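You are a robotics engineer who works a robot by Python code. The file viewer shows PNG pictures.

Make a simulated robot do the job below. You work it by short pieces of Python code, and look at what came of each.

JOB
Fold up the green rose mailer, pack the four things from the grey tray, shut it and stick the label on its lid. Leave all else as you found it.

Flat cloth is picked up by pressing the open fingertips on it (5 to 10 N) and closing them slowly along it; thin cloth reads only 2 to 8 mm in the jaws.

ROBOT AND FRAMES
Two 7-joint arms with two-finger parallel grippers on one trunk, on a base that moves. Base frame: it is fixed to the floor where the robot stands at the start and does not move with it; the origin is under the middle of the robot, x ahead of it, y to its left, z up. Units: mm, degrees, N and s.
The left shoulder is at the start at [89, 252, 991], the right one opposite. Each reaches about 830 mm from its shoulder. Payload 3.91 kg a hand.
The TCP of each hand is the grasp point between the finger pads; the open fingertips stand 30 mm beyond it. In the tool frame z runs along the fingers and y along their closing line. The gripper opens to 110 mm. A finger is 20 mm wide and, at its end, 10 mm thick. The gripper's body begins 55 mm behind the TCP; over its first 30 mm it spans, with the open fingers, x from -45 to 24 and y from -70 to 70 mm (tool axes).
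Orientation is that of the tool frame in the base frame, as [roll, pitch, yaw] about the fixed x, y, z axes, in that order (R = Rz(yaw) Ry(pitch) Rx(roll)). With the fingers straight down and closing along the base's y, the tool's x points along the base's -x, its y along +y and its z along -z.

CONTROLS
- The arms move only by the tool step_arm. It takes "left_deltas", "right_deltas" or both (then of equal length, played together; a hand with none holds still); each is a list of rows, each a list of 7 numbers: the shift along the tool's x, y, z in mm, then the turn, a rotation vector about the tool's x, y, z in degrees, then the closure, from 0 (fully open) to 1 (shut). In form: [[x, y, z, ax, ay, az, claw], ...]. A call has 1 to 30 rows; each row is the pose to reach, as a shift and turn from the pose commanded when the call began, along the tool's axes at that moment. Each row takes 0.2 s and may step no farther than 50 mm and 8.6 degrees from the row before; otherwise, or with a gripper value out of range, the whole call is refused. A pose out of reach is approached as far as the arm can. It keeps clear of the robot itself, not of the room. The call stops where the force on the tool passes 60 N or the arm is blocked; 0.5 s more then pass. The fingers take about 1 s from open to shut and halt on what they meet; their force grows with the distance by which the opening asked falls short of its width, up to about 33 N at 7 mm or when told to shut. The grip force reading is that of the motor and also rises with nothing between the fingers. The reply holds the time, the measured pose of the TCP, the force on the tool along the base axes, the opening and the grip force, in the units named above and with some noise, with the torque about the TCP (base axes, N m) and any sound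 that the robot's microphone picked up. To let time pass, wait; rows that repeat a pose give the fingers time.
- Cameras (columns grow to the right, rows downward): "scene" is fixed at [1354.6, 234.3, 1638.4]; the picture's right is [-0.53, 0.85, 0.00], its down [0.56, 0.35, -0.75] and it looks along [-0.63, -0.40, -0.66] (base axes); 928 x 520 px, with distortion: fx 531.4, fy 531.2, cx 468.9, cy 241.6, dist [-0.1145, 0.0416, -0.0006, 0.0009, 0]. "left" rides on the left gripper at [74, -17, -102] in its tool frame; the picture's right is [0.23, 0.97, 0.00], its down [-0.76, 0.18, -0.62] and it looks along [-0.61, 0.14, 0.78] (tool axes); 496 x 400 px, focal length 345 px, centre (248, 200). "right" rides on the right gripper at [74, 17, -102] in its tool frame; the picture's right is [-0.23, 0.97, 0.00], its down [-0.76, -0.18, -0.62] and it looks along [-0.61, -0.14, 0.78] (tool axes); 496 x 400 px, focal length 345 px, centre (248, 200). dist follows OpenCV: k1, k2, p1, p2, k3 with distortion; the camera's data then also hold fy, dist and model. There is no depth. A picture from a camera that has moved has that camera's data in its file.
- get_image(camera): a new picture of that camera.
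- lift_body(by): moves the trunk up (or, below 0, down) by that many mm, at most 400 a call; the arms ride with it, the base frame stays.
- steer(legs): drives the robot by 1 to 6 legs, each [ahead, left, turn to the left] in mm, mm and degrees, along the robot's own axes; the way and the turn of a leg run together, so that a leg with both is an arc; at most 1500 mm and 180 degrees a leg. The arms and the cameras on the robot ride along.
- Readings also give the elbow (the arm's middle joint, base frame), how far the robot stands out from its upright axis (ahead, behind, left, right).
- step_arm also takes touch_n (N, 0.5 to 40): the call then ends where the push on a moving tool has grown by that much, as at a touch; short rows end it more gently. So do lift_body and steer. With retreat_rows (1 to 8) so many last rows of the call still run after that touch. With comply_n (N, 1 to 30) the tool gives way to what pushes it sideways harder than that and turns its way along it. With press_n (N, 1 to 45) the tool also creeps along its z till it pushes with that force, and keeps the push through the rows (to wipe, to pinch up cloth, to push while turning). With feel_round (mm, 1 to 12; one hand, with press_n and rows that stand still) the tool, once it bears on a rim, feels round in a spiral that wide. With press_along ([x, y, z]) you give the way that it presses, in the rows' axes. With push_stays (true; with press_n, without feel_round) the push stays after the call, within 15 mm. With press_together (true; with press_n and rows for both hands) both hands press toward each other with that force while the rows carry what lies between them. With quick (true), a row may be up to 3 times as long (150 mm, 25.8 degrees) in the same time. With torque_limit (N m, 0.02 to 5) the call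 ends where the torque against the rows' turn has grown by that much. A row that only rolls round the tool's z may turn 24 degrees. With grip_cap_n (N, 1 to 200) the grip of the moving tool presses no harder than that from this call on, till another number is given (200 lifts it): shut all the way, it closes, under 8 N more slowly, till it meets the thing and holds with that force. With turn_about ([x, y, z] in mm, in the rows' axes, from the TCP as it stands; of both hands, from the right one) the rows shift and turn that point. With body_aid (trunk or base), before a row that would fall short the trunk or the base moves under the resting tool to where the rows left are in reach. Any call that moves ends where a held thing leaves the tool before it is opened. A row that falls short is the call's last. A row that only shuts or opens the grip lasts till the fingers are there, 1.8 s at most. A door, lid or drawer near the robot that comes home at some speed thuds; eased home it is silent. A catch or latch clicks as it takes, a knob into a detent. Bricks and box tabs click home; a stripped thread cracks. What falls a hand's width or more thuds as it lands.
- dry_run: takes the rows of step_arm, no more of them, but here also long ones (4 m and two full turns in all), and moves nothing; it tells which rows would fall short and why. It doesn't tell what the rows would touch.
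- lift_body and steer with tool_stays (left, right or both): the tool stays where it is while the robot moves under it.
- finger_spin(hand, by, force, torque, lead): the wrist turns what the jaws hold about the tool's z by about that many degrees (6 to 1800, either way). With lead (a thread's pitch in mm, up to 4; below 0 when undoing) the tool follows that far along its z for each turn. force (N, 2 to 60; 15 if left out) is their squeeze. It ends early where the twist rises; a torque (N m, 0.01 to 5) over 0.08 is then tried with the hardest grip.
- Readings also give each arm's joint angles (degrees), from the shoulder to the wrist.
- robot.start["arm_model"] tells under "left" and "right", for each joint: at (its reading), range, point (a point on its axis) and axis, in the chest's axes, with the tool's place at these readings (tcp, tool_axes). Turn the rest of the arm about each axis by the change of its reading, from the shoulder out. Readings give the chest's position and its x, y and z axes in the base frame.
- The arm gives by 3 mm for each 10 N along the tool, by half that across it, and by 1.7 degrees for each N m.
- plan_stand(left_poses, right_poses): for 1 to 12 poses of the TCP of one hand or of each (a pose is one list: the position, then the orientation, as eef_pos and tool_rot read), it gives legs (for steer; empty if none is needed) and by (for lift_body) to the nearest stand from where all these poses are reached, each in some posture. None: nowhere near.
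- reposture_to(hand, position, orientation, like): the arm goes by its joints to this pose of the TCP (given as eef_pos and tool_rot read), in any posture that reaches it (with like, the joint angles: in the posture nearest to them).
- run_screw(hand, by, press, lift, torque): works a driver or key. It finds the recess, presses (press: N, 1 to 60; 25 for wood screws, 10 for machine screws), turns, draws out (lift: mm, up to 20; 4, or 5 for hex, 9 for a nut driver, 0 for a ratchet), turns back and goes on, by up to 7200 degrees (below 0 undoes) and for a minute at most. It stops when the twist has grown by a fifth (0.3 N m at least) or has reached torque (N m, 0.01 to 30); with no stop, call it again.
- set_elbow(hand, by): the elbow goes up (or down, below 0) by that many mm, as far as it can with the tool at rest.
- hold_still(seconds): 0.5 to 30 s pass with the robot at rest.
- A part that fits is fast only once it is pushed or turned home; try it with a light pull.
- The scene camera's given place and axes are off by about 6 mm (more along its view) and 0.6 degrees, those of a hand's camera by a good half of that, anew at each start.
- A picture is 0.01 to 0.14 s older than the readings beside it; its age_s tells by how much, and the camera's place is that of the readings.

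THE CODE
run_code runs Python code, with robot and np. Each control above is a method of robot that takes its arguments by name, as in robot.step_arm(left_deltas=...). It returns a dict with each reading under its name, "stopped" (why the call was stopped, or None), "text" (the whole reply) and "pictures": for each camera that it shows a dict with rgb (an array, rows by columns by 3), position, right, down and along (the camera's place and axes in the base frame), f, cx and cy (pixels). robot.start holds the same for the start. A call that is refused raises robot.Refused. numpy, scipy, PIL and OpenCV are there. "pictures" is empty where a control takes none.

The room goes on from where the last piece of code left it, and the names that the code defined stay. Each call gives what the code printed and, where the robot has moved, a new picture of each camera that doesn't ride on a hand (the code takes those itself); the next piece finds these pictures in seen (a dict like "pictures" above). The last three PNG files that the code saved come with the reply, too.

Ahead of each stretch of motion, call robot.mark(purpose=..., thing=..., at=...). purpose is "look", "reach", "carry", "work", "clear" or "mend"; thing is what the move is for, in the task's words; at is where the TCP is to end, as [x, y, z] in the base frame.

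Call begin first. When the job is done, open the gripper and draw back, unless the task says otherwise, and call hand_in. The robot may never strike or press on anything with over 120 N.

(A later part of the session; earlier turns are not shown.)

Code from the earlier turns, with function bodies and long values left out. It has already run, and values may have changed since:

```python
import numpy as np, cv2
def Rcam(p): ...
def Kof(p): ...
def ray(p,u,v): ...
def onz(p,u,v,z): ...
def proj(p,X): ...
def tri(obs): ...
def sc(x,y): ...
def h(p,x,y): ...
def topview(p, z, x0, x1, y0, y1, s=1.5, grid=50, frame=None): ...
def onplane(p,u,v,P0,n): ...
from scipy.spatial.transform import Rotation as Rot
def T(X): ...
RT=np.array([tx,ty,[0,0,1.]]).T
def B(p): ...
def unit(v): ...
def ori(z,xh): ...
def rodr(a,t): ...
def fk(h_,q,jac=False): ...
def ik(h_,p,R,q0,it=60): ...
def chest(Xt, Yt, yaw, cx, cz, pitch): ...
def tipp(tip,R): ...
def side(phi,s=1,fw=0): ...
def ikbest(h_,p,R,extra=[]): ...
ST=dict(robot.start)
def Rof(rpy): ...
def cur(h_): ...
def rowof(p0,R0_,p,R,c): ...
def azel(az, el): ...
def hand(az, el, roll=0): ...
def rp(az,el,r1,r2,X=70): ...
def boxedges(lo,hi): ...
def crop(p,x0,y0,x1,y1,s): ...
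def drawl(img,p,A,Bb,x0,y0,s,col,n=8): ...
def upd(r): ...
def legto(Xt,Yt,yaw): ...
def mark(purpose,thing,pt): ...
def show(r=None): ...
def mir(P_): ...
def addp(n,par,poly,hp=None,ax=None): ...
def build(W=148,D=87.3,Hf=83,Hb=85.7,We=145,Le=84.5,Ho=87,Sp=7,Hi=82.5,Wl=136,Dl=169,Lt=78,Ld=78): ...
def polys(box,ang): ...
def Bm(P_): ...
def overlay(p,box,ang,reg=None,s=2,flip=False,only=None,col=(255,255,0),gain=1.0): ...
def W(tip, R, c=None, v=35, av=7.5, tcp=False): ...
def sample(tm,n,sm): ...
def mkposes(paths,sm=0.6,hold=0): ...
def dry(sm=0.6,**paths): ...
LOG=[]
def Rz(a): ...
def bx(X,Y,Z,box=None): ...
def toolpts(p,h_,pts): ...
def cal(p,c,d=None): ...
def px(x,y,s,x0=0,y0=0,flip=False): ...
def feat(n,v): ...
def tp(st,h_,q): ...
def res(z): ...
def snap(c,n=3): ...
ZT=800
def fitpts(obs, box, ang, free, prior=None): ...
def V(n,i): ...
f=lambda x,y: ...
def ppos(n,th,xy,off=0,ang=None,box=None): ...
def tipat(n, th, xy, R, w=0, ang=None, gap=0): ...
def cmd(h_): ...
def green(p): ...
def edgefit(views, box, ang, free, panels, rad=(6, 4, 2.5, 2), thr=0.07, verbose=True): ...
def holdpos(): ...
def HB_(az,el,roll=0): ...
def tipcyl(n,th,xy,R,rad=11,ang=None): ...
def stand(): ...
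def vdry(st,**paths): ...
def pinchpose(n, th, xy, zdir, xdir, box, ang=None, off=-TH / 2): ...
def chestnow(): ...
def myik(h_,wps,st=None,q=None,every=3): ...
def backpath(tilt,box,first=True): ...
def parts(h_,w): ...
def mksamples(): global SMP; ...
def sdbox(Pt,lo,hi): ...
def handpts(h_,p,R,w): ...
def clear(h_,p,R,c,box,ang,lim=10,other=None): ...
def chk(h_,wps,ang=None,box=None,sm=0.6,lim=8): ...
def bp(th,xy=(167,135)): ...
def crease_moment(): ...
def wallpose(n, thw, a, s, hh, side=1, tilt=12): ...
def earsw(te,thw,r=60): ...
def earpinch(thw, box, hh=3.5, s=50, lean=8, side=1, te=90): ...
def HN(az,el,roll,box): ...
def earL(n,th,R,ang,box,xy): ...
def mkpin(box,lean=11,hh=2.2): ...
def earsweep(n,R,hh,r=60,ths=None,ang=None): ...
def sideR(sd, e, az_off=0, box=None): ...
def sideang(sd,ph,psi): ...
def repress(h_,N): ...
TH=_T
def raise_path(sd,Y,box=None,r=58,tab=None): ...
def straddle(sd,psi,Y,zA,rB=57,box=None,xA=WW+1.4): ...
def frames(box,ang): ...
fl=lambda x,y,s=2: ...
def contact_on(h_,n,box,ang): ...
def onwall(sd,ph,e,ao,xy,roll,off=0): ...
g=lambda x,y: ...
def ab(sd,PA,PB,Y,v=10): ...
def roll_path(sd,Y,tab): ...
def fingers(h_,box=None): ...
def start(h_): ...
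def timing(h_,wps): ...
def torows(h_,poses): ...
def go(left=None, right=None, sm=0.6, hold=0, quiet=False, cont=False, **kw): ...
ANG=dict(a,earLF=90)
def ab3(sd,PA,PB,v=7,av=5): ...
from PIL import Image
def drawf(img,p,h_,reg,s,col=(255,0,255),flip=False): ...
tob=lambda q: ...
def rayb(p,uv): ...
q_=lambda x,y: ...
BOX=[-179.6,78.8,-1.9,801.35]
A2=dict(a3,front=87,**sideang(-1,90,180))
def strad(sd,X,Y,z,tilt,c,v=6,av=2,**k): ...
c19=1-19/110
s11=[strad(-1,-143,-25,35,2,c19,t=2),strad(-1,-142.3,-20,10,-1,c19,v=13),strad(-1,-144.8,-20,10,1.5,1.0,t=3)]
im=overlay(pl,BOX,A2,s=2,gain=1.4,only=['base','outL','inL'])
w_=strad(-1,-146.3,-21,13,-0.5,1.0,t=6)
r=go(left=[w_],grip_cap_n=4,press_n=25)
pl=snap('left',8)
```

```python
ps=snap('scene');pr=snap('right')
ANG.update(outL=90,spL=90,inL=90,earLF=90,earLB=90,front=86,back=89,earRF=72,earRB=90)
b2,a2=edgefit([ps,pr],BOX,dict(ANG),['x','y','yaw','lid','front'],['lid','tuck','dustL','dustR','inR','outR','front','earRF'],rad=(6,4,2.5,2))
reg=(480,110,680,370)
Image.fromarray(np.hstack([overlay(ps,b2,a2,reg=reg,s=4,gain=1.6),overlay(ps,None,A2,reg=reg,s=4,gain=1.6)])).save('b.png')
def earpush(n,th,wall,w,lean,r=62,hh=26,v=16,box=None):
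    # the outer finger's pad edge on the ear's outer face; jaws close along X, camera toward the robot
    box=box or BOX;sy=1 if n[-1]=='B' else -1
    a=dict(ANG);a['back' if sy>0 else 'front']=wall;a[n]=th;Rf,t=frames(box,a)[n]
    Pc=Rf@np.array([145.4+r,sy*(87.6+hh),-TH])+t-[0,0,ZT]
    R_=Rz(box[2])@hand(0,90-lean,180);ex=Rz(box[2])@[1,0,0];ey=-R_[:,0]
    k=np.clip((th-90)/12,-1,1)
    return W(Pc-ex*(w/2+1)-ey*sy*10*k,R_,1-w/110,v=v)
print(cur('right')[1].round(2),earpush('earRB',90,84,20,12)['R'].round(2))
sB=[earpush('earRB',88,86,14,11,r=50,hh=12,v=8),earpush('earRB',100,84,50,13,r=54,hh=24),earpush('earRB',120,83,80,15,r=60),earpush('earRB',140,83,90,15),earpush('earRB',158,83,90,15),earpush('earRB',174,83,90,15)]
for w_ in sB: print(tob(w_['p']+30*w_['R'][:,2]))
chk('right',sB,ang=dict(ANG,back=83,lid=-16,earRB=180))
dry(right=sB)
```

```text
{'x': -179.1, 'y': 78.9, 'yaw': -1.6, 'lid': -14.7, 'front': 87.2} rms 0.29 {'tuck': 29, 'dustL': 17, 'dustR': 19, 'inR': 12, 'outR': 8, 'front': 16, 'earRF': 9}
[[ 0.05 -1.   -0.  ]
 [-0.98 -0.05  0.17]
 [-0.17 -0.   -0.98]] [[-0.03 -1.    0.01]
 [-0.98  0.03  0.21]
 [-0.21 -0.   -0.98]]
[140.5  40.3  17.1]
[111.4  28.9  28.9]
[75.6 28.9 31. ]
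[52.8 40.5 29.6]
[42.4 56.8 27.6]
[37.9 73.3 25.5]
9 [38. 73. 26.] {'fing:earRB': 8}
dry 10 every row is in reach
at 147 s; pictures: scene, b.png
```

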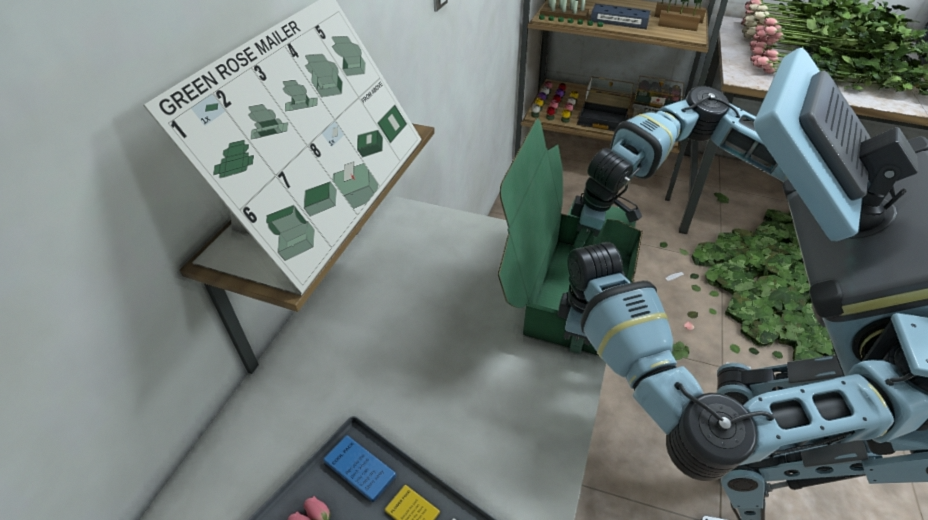

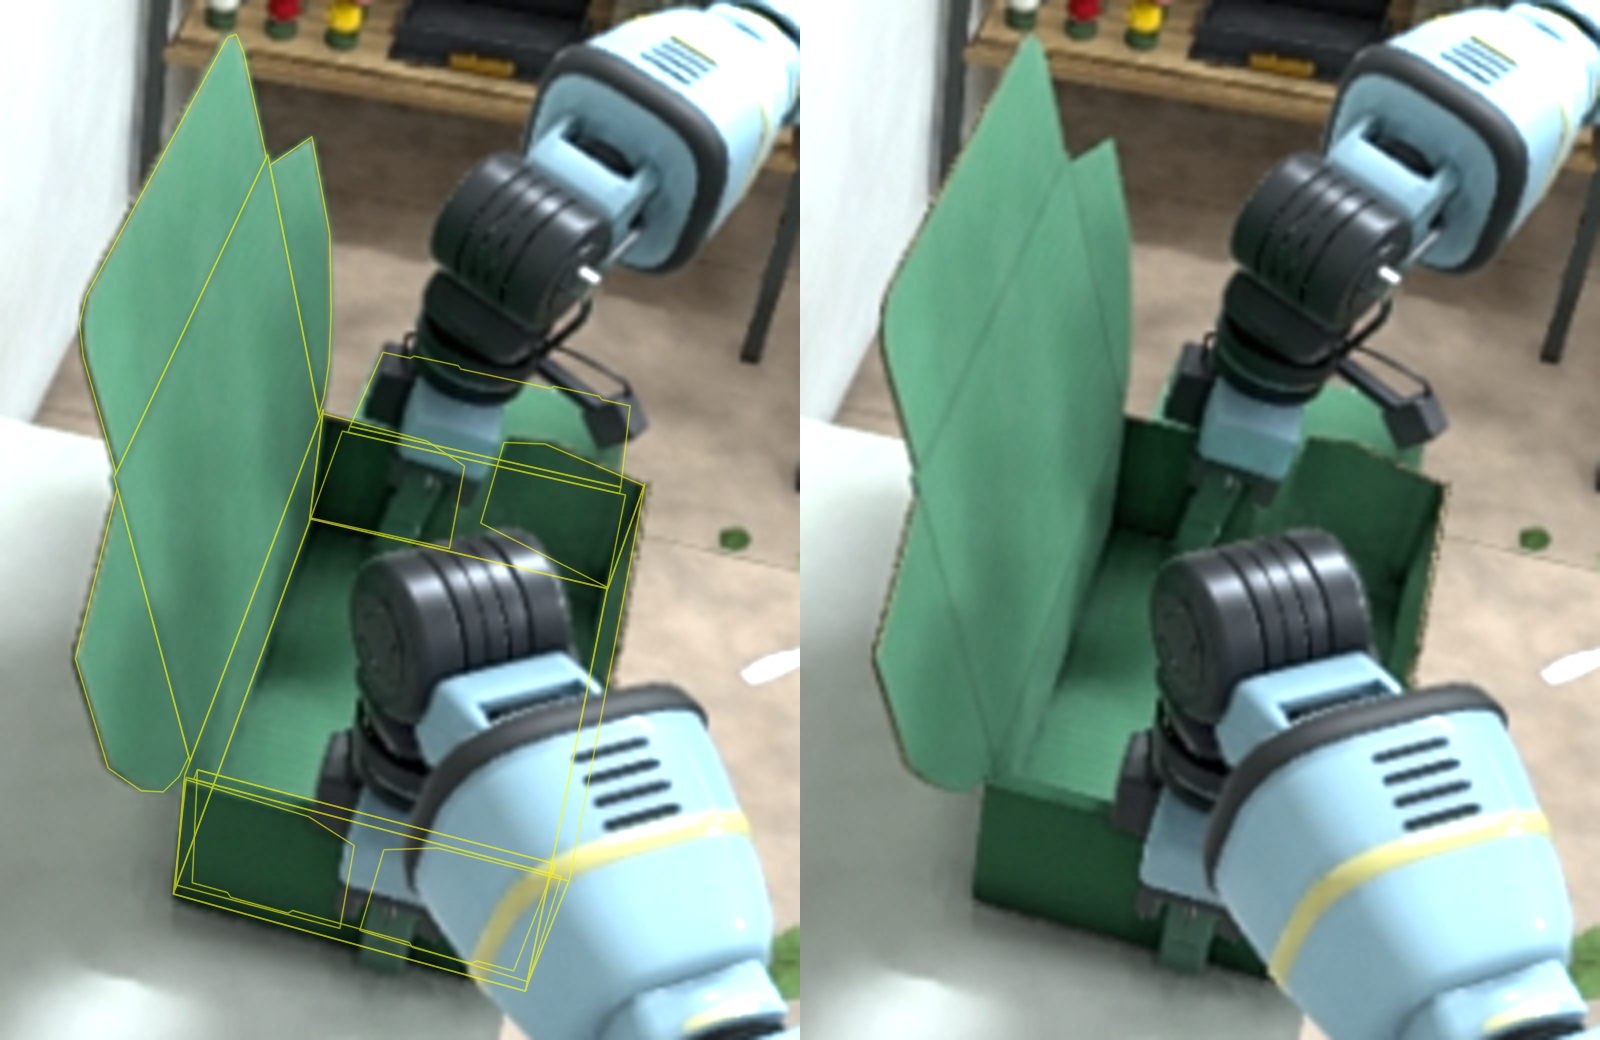

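```python
BOX=[-179.4,78.9,-1.7,801.35];ANG.update(front=87,lid=-15)
sB=[dict(earpush('earRB',88,87,12,11,r=50,hh=10,v=8),t=3),earpush('earRB',100,86,50,13,r=54,hh=24),earpush('earRB',120,86,80,15,r=60),earpush('earRB',140,86,90,15),earpush('earRB',158,86,90,15),earpush('earRB',176,86,90,15,v=12),
    dict(earpush('earRB',176,86,90,15),t=0.7)]
def fing(X,Y,z,w,lean,v=24): return W(bx(X-w/2,Y,z),Rz(BOX[2])@hand(0,90-lean,180),1-w/110,v=v)
sM=[fing(104,42,28,90,12),fing(150,20,28,90,7),fing(180,4,28,90,3),fing(180,-18,28,90,1,v=16)]
sF=[earpush('earRF',th,87,90,0,v=v) for th,v in((84,16),(102,16),(120,18),(140,18),(158,16),(176,12))]+[dict(earpush('earRF',176,87,90,0),t=0.7)]
for w_ in sB+sM+sF: print(tob(w_['p']+30*w_['R'][:,2]+w_['R'][:,1]*-45),end=' ')
print()
chk('right',sB+sM+sF,ang=dict(ANG,back=86,lid=-16,earRB=180,earRF=180))
if dry(right=sB+sM+sF):
    pL,RL=cur('left')
    mark('work','mailer: right ears folded in',sF[-1]['p'])
    r=go(right=sB+sM,left=[dict(p=pL,R=RL,c=1.0,v=10,av=5)],grip_cap_n=200,sm=0.45)
    pr=snap('right')
    Image.fromarray(overlay(pr,BOX,dict(ANG,back=86),s=2,flip=True)).save('c.png')
```

```text
[186.5  39.9  14.3] [156.4  27.9  27.1] [120.6  27.2  28.4] [97.8 39.  27.6] [87.4 55.3 26.4] [82.6 74.1 25.1] [82.6 74.1 25.1] [104.  42.  28.] [150.  20.  28.] [180.   4.  28.] [180. -18.  28.] [152.2 -32.5  30.5] [132.8 -18.1  30.5] [114.6 -24.7  30.2] [ 97.8 -38.1  29.5] [ 87.4 -54.5  28.6] [ 82.6 -73.3  27.6] [ 82.6 -73.3  27.6] 
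0 [142.  39.   8.] {'fing:base': 5, 'fing:outR': 5, 'fing:table': 7}
1 [142.  39.  11.] {'fing:base': 8, 'fing:outR': 8}
28 [ 38. -73.  28.] {'fing:front': 6, 'fing:earRF': 6}
dry 29 every row is in reach
left tcp [-324.9   64.3  833. ] tip [-324.7   64.3    3. ] z [ 0.01 -0.   -1.  ] F [-5.6 -4.3 26.5] w 9.3 g 32.9 q [ 123   32  -79   90  -93   99 -127]
right tcp [-40.7  54.5 842.3] tip [-41.   54.4  12.3] z [-0.01 -0.   -1.  ] F [ 0.1  0.8 -0.1] w 89.9 g 0.0 q [ 140   28 -101   92  -78   84 -115]
t 152.2 ["left joints allow a turn about the tool's z of: [40.0, -300.0]", "right joints allow a turn about the tool's z of: [300.0, -50.0]"]
at 152 s; pictures: scene, c.png
```

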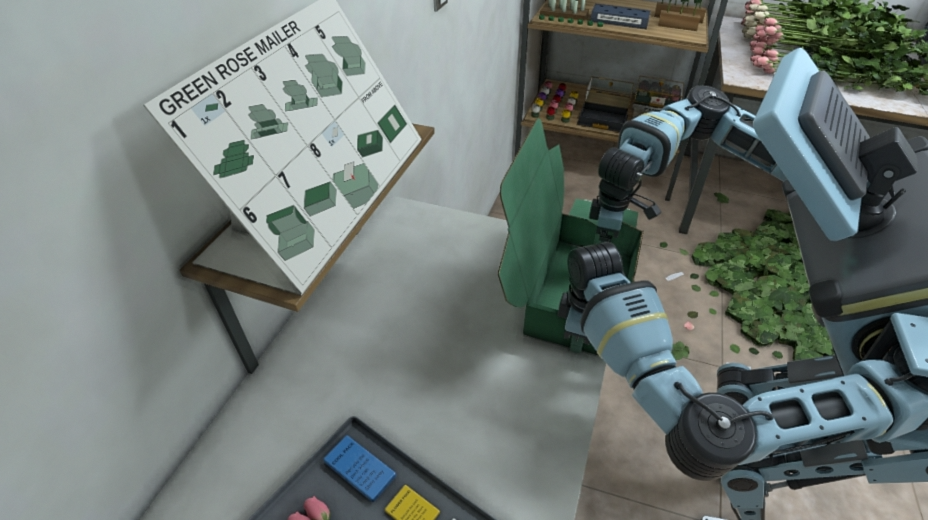

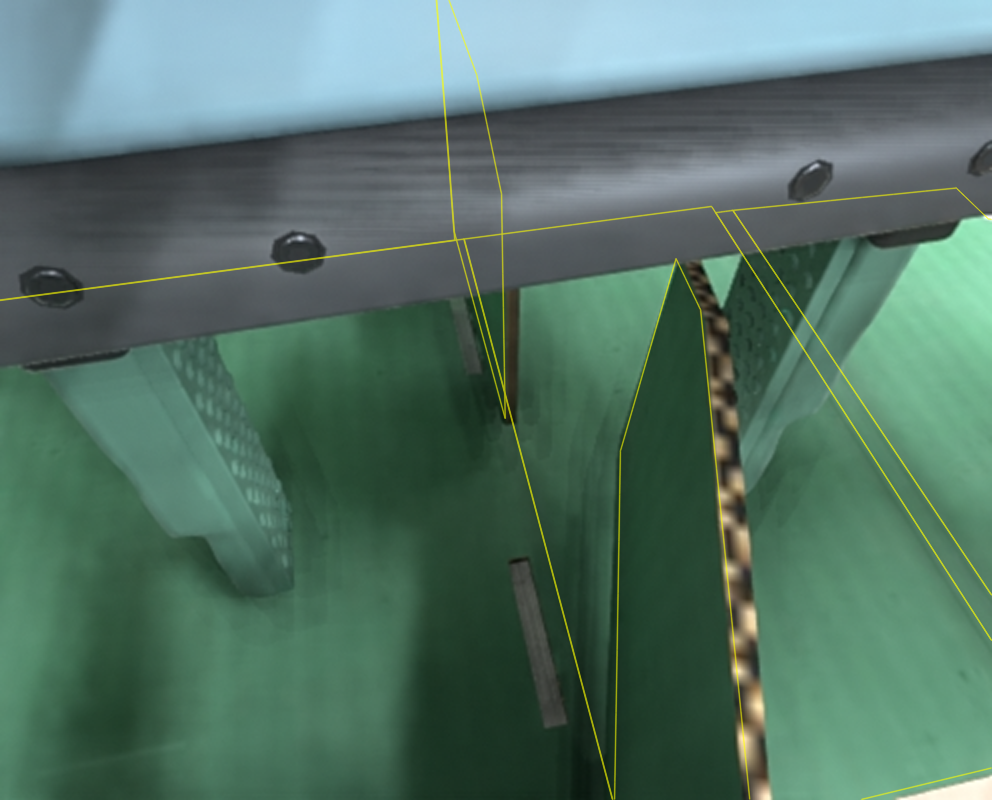

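```python
b2,a2=edgefit([snap('scene')],BOX,dict(ANG),['x','y','yaw','lid','back'],['lid','tuck','dustL','dustR','inR','outR','front','back'],rad=(6,4,2.5,2))
ANG.update(back=86,earRB=90,earRF=90)
for Y in(-72,-76):
  print('Y',Y)
  for ph,w_ in raise_path(1,Y):
    print(ph,tob(w_['p']+30*w_['R'][:,2]),clear('right',w_['p'],w_['R'],1.0,BOX,dict(ANG,outR=max(ph,0)),10))
print(dry(right=[w_ for _,w_ in raise_path(1,-72)]))
```

```text
{'x': -177.9, 'y': 78.6, 'yaw': -1.9, 'lid': -15.6, 'back': 89.7} rms 0.25 {'tuck': 29, 'dustL': 17, 'dustR': 19, 'inR': 18, 'outR': 3, 'front': 16, 'back': 6}
Y -72
-22 [198.6 -80.1 -29.2] {'fing:outR': 5, 'fing:spR': 9}
-10 [205.  -76.6 -17.7] {'fing:outR': -5, 'fing:spR': 2, 'fing:inR': 6}
5 [209.4 -71.9  -2.6] {'fing:outR': -4, 'fing:spR': -3, 'fing:inR': -2, 'body:inR': 4}
20 [208.2 -67.6  12.2] {'fing:outR': -5, 'fing:spR': -4, 'fing:inR': -3, 'body:inR': 3}
35 [201.1 -65.4  25.7] {'fing:outR': 2, 'fing:spR': 5, 'fing:inR': 7, 'body:inR': -5}
50 [189.5 -65.8  37. ] {'fing:outR': 1}
65 [175.4 -68.1  45.4] {'fing:outR': 1}
78 [162.3 -70.8  49.8] {'fing:outR': 1}
89 [150.9 -72.   57.6] {'fing:earRF': 5, 'fing:outR': 1}
Y -76
-22 [198.6 -84.1 -29.2] {'fing:outR': 6}
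-10 [205.  -80.6 -17.7] {'fing:outR': -3, 'fing:spR': 5, 'fing:inR': 9}
5 [209.4 -75.9  -2.6] {'fing:outR': -5, 'fing:spR': -2, 'fing:inR': 1, 'body:inR': 7}
20 [208.2 -71.6  12.2] {'fing:outR': -4, 'fing:spR': -4, 'fing:inR': -3, 'body:inR': 4}
35 [201.1 -69.4  25.7] {'fing:outR': 1, 'fing:spR': 5, 'fing:inR': 7, 'body:inR': -3}
50 [189.5 -69.8  37. ] {'fing:outR': 2}
65 [175.4 -72.1  45.4] {'fing:outR': 2}
78 [162.3 -74.8  49.8] {'fing:outR': 1}
89 [150.9 -76.   57.6] {'fing:front': 7, 'fing:earRF': 5, 'fing:outR': 1}
dry 23 every row is in reach
True
at 152 s; pictures: scene
```

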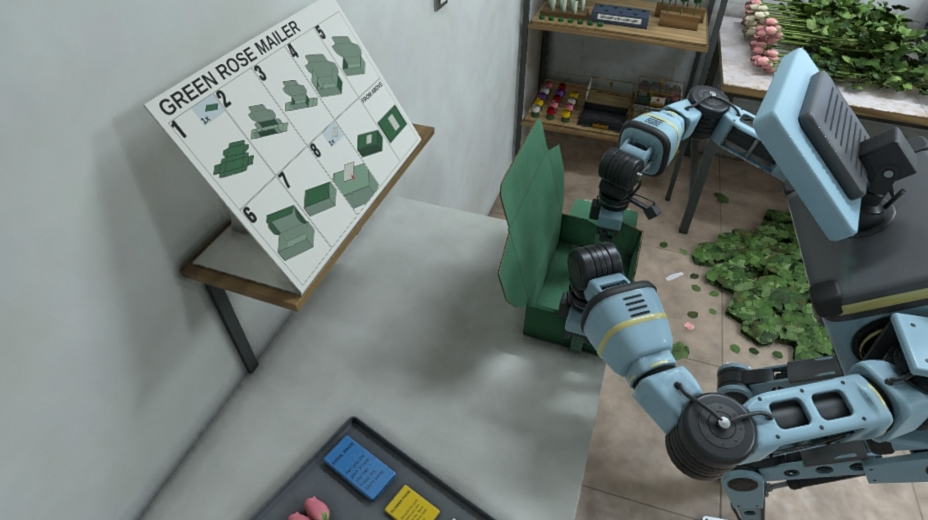

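```python
BOX=[-178.8,78.8,-1.8,801.35];ANG.update(back=89.5)
tabR=[(-15,5,36),(-5,5,36),(6,3,35),(20,1,30),(35,0,22),(50,0,14),(65,0,7),(78,1,2),(89,2,0)]
RP=raise_path(1,-70,tab=tabR)
for ph,w_ in RP:
    print(ph,tob(w_['p']+30*w_['R'][:,2]),clear('right',w_['p'],w_['R'],1.0,BOX,dict(ANG,outR=max(ph,0)),8))
sF=[earpush('earRF',th,87,90,0,v=v,hh=hh) for th,v,hh in((84,16,16),(102,16,20),(120,18,24),(140,18,26),(158,16,26),(177,12,26))]+[dict(earpush('earRF',177,87,90,0),t=0.7)]
Ra=sF[-1]['R'];Rb=RP[0][1]['R']
from scipy.spatial.transform import Slerp
sl=lambda Ra,Rb,t:Slerp([0,1],Rot.from_matrix([Ra,Rb]))(t).as_matrix()
sX=[fing(90,-50,55,80,0,v=30),fing(112,-42,104,50,0,v=30),W(bx(165,-85,118),sl(Ra,Rb,.3),0.9,v=32),W(bx(220,-128,75),sl(Ra,Rb,.62),1.0,v=32),W(bx(232,-130,10),sl(Ra,Rb,.9),1.0,v=30),W(bx(226,-108,-21),Rb,1.0,v=20),dict(RP[0][1],v=16)]
chk('right',sF+sX,ang=dict(ANG,earRF=180));print('--');chk('right',sF+sX,ang=dict(ANG,earRF=95))
print(dry(right=sF+sX),dry(right=sX+[w_ for _,w_ in RP]))
```

```text
-15 [201.5 -74.8 -22.9] {'fing:outR': 5, 'fing:spR': 6, 'fing:inR': 7, 'body:inR': 6}
-5 [205.6 -71.9 -13. ] {'fing:outR': -5, 'fing:spR': -3, 'fing:inR': 1, 'body:inR': 4}
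6 [207.9 -68.5  -1.9] {'fing:outR': -6, 'fing:spR': -5, 'fing:inR': -4, 'body:inR': 0}
20 [206.7 -64.7  11.9] {'fing:outR': 1, 'fing:spR': 3, 'fing:inR': 5, 'body:inR': 7}
35 [199.7 -62.8  25.5] {'fing:outR': 3}
50 [188.4 -63.5  36.9] {'fing:outR': 2}
65 [174.7 -66.1  45.3] {'fing:outR': 1}
78 [162.  -68.8  50.6] {'fing:outR': 1}
89 [150.9 -70.   57.6] {'fing:earRF': 5, 'fing:outR': 1}
27 [211. -87. -22.] {'fing:outR': 7}
28 [202. -75. -23.] {'fing:outR': 5, 'fing:spR': 6, 'fing:inR': 7, 'body:inR': 6}
--
2 [ 97. -25.  23.] {'fing:earRF': 2}
3 [ 83. -21.  25.] {'fing:earRF': -6}
27 [211. -87. -22.] {'fing:outR': 7}
28 [202. -75. -23.] {'fing:outR': 5, 'fing:spR': 6, 'fing:inR': 7, 'body:inR': 6}
dry 29 every row is in reach
dry 30 every row is in reach
True True
at 152 s; pictures: scene
```

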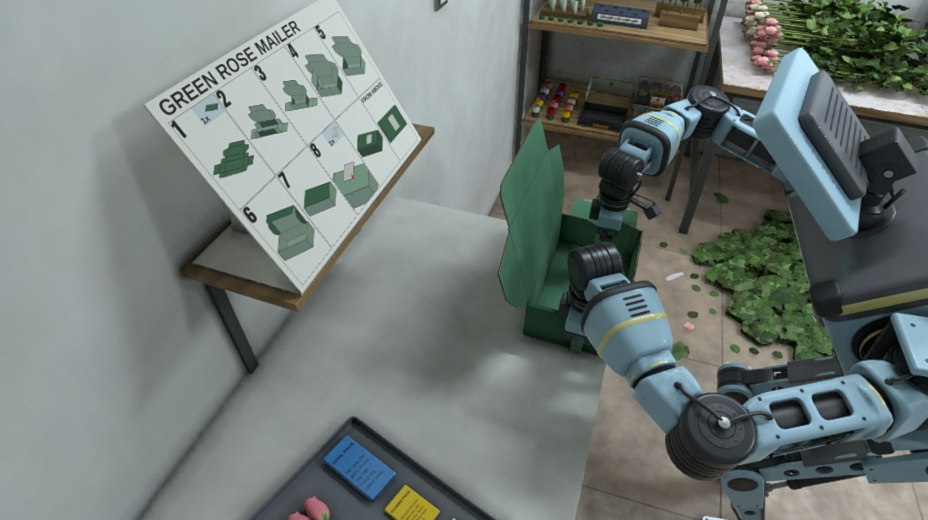

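```python
mark('work','mailer: right front ear folded in',sF[-1]['p'])
r=go(right=sF,sm=0.45,quiet=True)
if r['stopped']: show(r)
else:
    print(fingers('right'),(RT.T@np.array(ST['right_contact_force'])).round(1))
    mark('reach','mailer: right outer wall',sX[-1]['p'])
    r=go(right=sX)
pr=snap('right');ps=snap('scene')
Image.fromarray(overlay(pr,BOX,ANG,s=2,gain=1.4)).save('c.png')
reg=(530,170,680,300)
Image.fromarray(np.hstack([overlay(ps,BOX,ANG,reg=reg,s=5,gain=1.6),overlay(ps,None,A2,reg=reg,s=5,gain=1.6)])).save('b.png')
```

```text
[array([ -8. , -73.3,  26.7]), array([ 81.9, -73.2,  27.3])] [2.1 3.3 0. ]
left tcp [-324.7   65.8  832.6] tip [-324.5   65.8    2.6] z [ 0.01 -0.   -1.  ] F [-5.2 -1.5 25.5] w 9.2 g 32.8 q [ 123   32  -79   89  -93   99 -128]
right tcp [ 44.6 -23.1 778.1] tip [ 20.9  -4.9 -24.5] z [-0.79  0.61 -0.09] F [0.6 0.5 0. ] w 0.0 g 25.6 q [  27   28    3  126  -95   44 -138]
t 161.1 ["right joints allow a turn about the tool's z of: [320.0, -30.0]"]
at 161 s; pictures: scene, c.png, b.png
```

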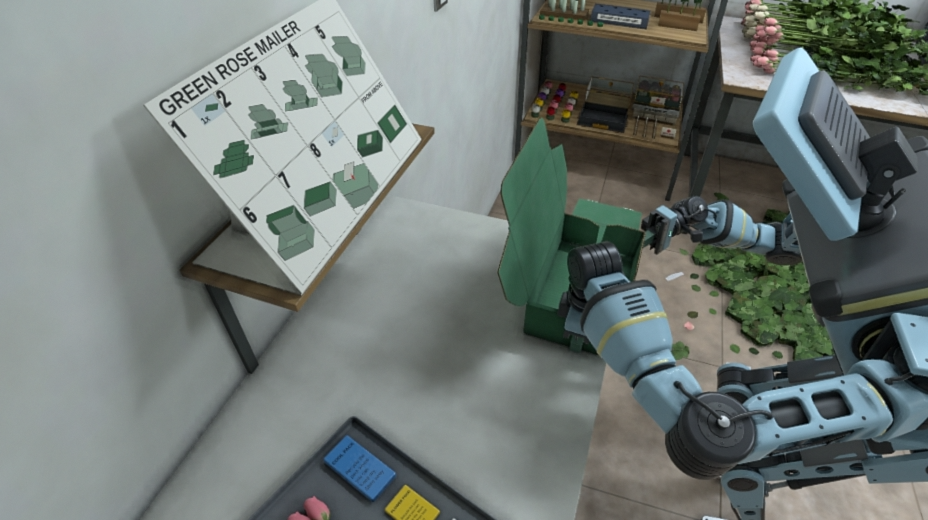

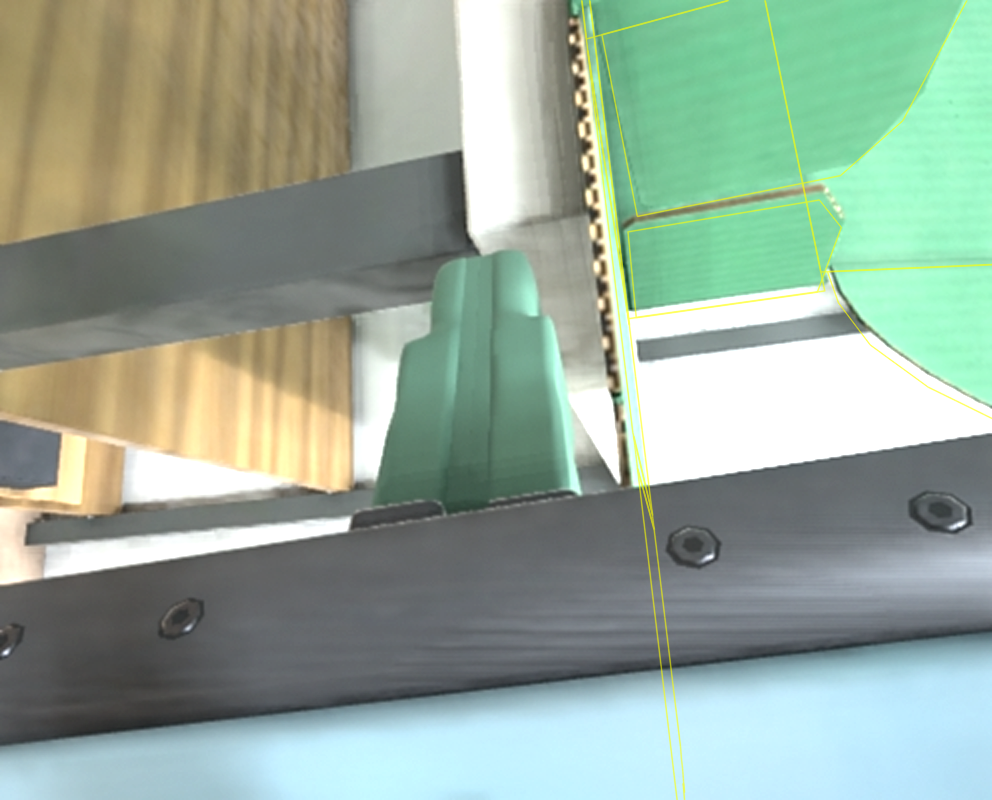

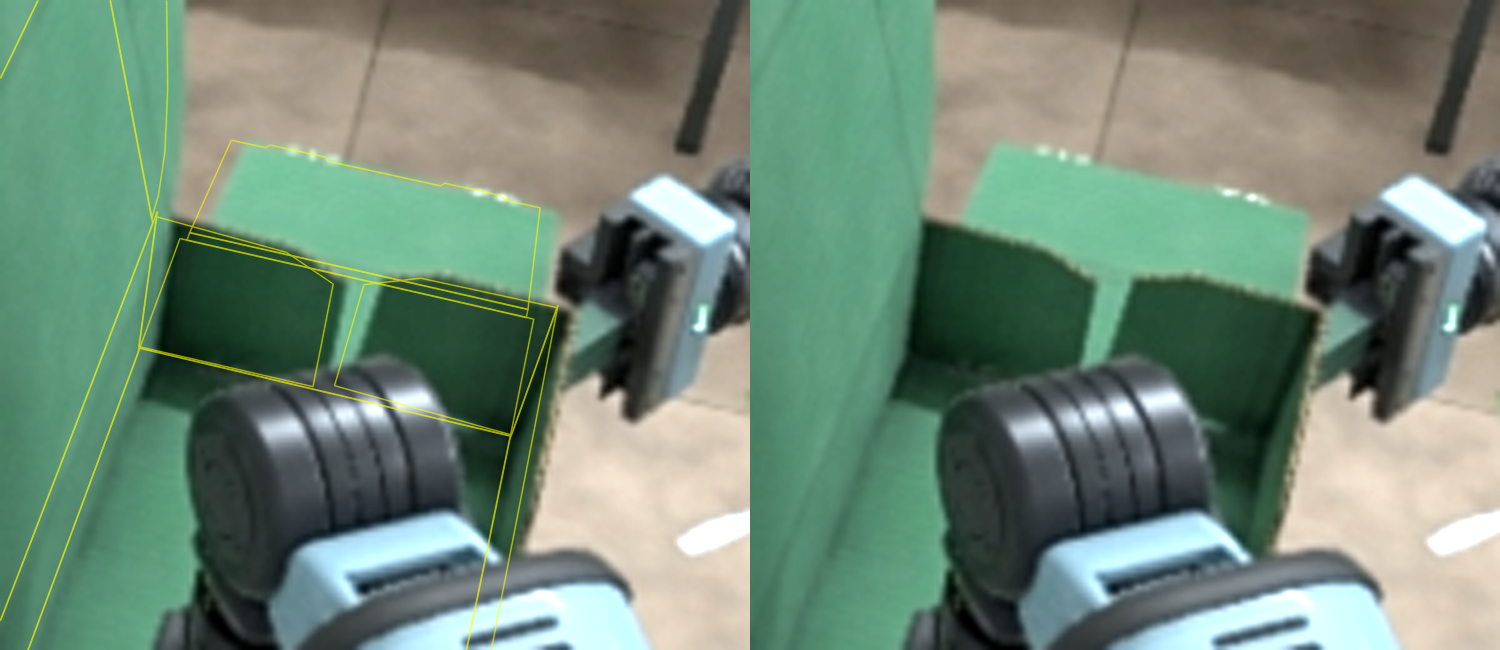

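```python
b2,a2=edgefit([ps,pr],BOX,dict(ANG),['x','y','yaw','lid','front'],['lid','tuck','dustL','dustR','inR','outR','front','back'],rad=(8,6,4,2.5,2))
s_=lambda x,y:(530+(x-750)/5-.5,170+y/5-.5)
obs=[(ps,'earRB',(228.4,154),s_(1095,283)),(ps,'earRB',(205,166),s_(1037,247)),(ps,'earRB',(145.4,170),s_(922,222)),(ps,'earRF',(228.4,-154),s_(1133,282)),(ps,'earRF',(205,-166),s_(1192,274)),(ps,'earRF',(145.4,-170),s_(1320,311)),
 (pr,'earRB',(228.4,154),(822/2,188/2)),(pr,'earRB',(228.4,91),(632/2,222/2))]
b3,a3=fitpts(obs,b2,a2,['earRB','earRF'])
Image.fromarray(np.hstack([overlay(ps,b3,a3,reg=reg,s=5,gain=1.6),overlay(ps,None,A2,reg=reg,s=5,gain=1.6)])).save('b.png')
Image.fromarray(overlay(pr,b3,a3,reg=(270,0,450,200),s=4,gain=1.0)).save('c.png')
```

```text
{'x': -177.5, 'y': 76.2, 'yaw': -3.1, 'lid': -15.3, 'front': 86.5} rms 0.4 {'tuck': 29, 'dustL': 17, 'dustR': 23, 'inR': 26, 'outR': 13, 'front': 12, 'back': 20}
{'earRB': 91.3, 'earRF': 87.2} res [0.7 2.3 1.5 0.6 0.8 0.4 0.6 3.2]
at 161 s; pictures: b.png, c.png
```

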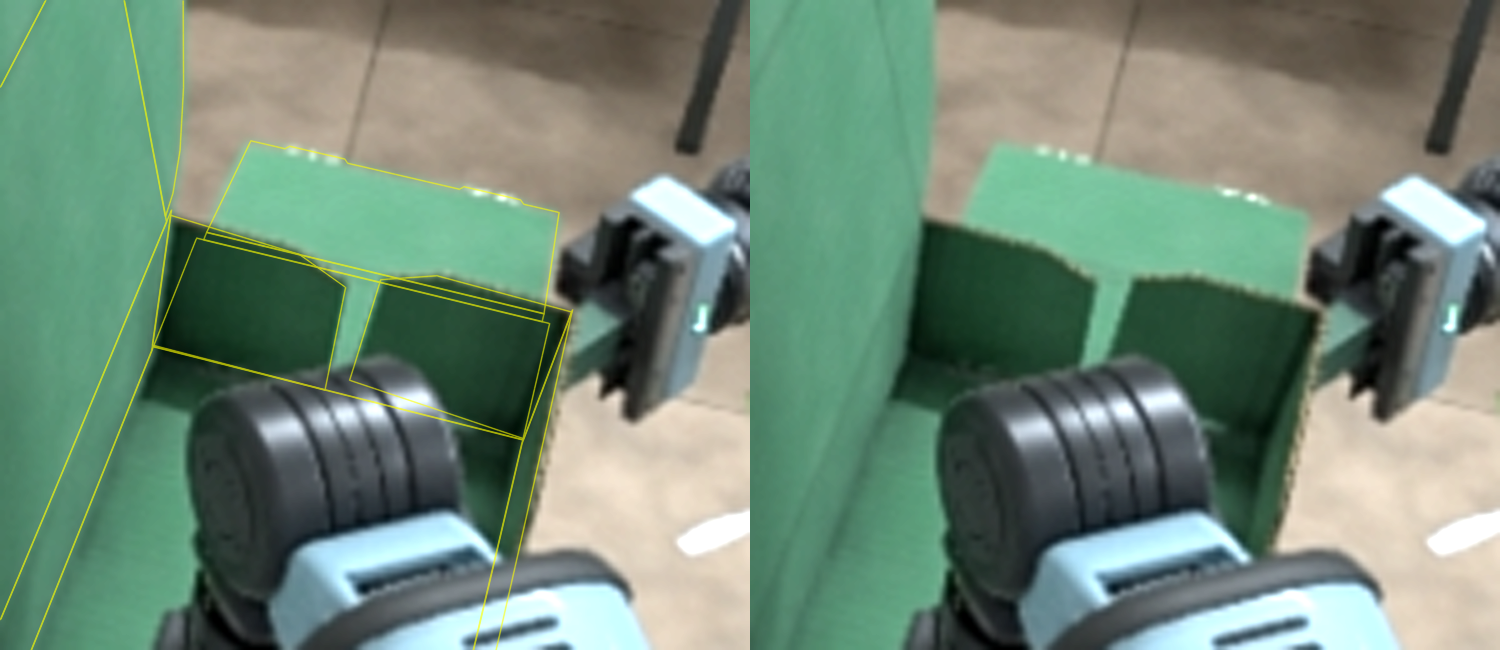

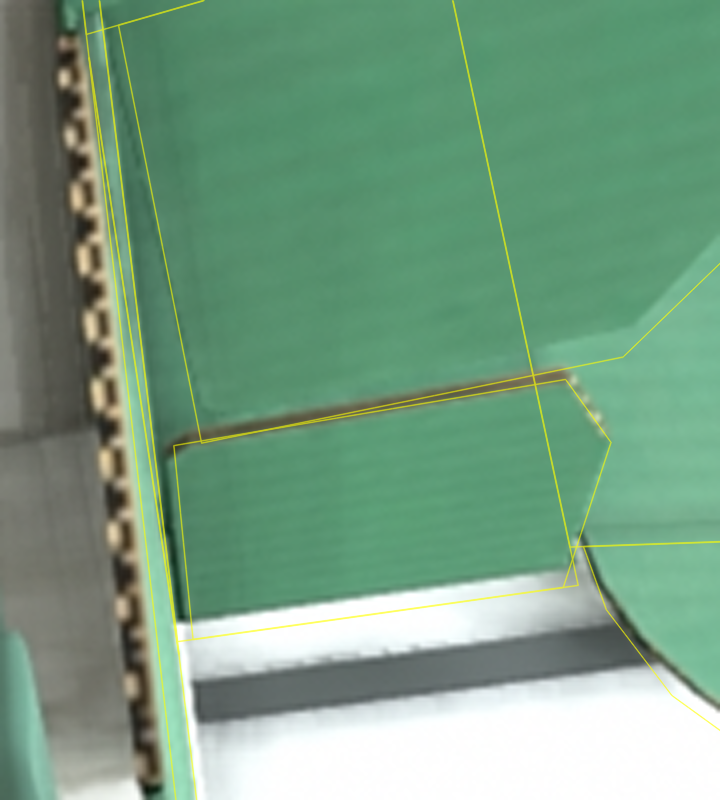

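```python
BOX=[-177.7,76.2,-3.1,801.35];ANG.update(front=86.5,earRF=88,earRB=90)
RP=raise_path(1,-68,tab=tabR)
wps=[w_ for _,w_ in RP[1:]]
mark('work','mailer: right outer wall up',wps[-1]['p'])
r=go(right=wps[:4],sm=0.4,quiet=True)
F=RT.T@np.array(ST['right_contact_force']);print(F.round(1),r['stopped'])
if np.linalg.norm(F)<9 and not r['stopped']:
    r=go(right=wps[4:],cont=True,sm=0.4)
else: show(r)
print(fingers('right'))
pr=snap('right');ps=snap('scene')
A2=dict(ANG,outR=89)
Image.fromarray(overlay(pr,BOX,A2,s=2,gain=1.2)).save('c.png')
reg=(530,130,680,300)
Image.fromarray(np.hstack([overlay(ps,BOX,A2,reg=reg,s=5,gain=1.6),overlay(ps,None,A2,reg=reg,s=5,gain=1.6)])).save('b.png')
```

```text
[ 4.1 -0.6 -4. ] None
left tcp [-328.3   68.8  832.6] tip [-326.7   69.     2.6] z [ 0.06  0.01 -1.  ] F [-12.1   1.9  26.5] w 9.4 g 33.5 q [ 122   33  -78   90  -92   97 -126]
right tcp [4.900e+00 2.000e-01 8.597e+02] tip [-24.9   3.4  58.2] z [-0.99  0.1  -0.05] F [14.  -1.4 -5.5] w 0.0 g 25.2 q [  55   32   -7  110  -69   69 -146]
t 163.7 ["right joints allow a turn about the tool's z of: [360.0, -30.0]"]
[array([156.5, -64.5,  58.2]), array([156.5, -64.5,  58.2])]
at 164 s; pictures: scene, c.png, b.png
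```

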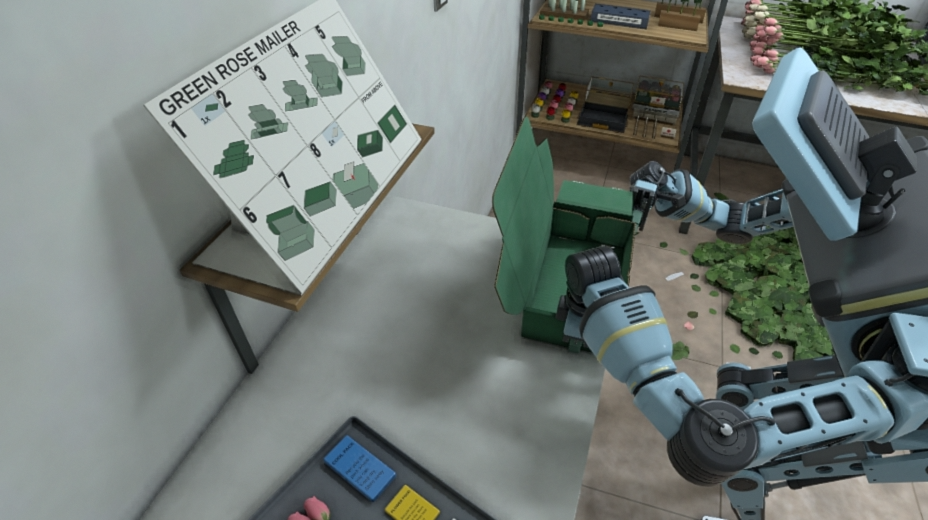

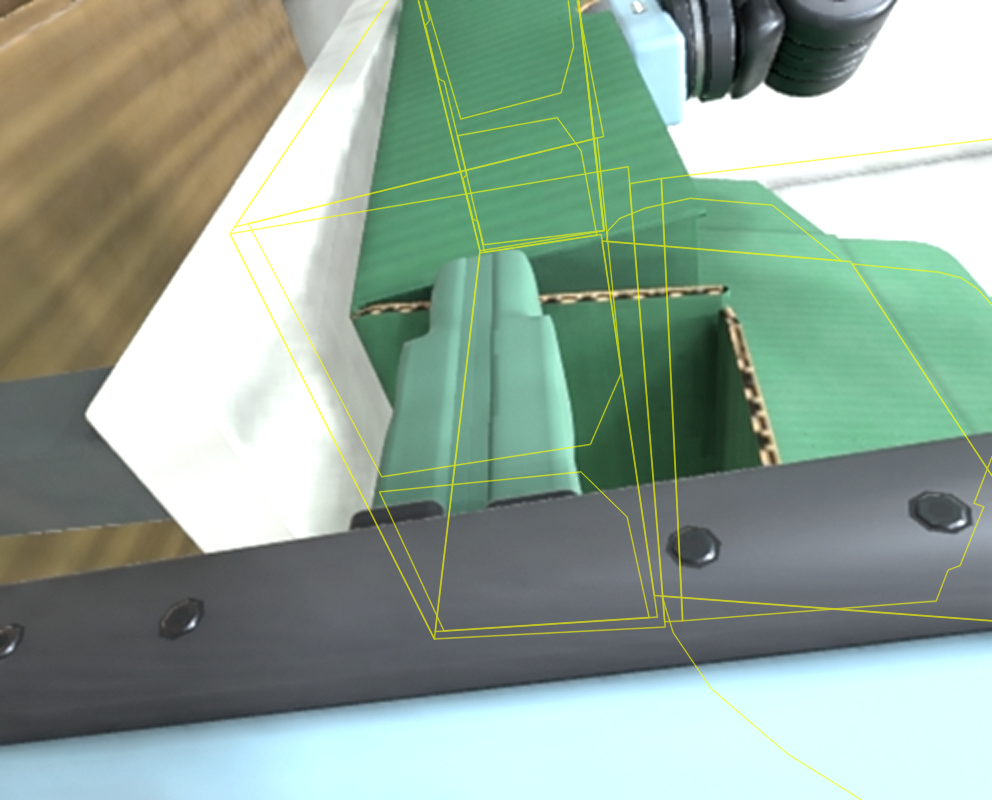

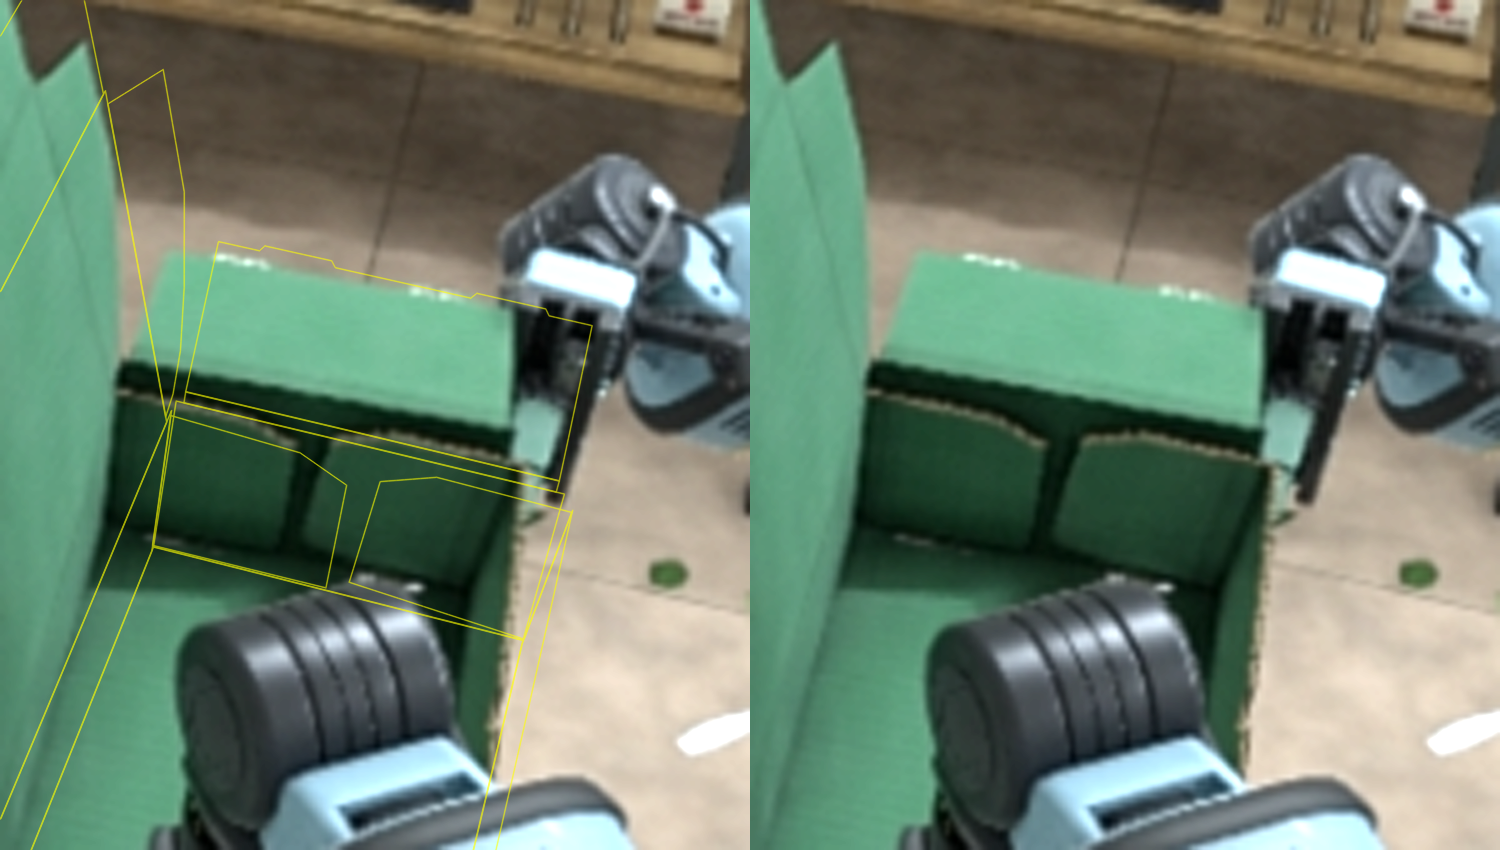

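```python
s_=lambda x,y:(530+(x-750)/5-.5,130+y/5-.5)
h_=lambda x,y:(x/2-.25,y/2-.25)
obs=[(ps,'earRB',(228.4,154),s_(1046,440)),(ps,'earRB',(145.4,170),s_(868,392)),(ps,'earRF',(228.4,-154),s_(1085,440)),(ps,'earRF',(145.4,-170),s_(1272,466)),
 (ps,'inR',(324.6,80),s_(918,253)),(ps,'inR',(324.6,-80),s_(1262,310)),(ps,'outR',(235.7,87.6),s_(870,360)),(ps,'outR',(235.7,-87.6),s_(1266,430)),(ps,'dustR',(214,309),s_(835,42)),
 (pr,'base',(148.5,-87.6),h_(356,313)),(pr,'outR',(235.7,-87.6),h_(727,289)),(pr,'front',(145.4,-170.9),h_(703,213)),(pr,'spR',(242,-84),h_(731,312)),(pr,'front',(-145.4,-170.9),h_(610,14))]
b3,a3=fitpts(obs,BOX,dict(A2,roll=-4,outR=75,inR=5,spR=5),['x','y','yaw','roll','pitch','outR','spR','inR','earRF','earRB','front'])
Image.fromarray(overlay(pr,b3,a3,s=2,gain=1.2)).save('c.png')
reg=(480,110,680,370)
Image.fromarray(np.hstack([overlay(ps,b3,a3,reg=reg,s=4,gain=1.6),overlay(ps,None,A2,reg=reg,s=4,gain=1.6)])).save('b.png')
print(contact_on('right','outR',b3,a3),ST['left_ft_torque'],ST['right_ft_torque'])
```

```text
{'x': -168.6, 'y': 110.6, 'yaw': -7.8, 'roll': -1.5, 'pitch': -5.6, 'outR': 87.1, 'spR': -92.3, 'inR': 110.6, 'earRF': 94.6, 'earRB': 87.6, 'front': 79.9} res [1.2 2.6 0.  1.4 8.6 4.1 0.4 3.  0.8 3.7 0.9 0.4 1.7 7.6]
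[187.55582111 -89.76939831  -7.84470683] [-0.21, 1.35, 1.01] [-0.69, 0.36, -1.09]
at 164 s; pictures: c.png, b.png
```

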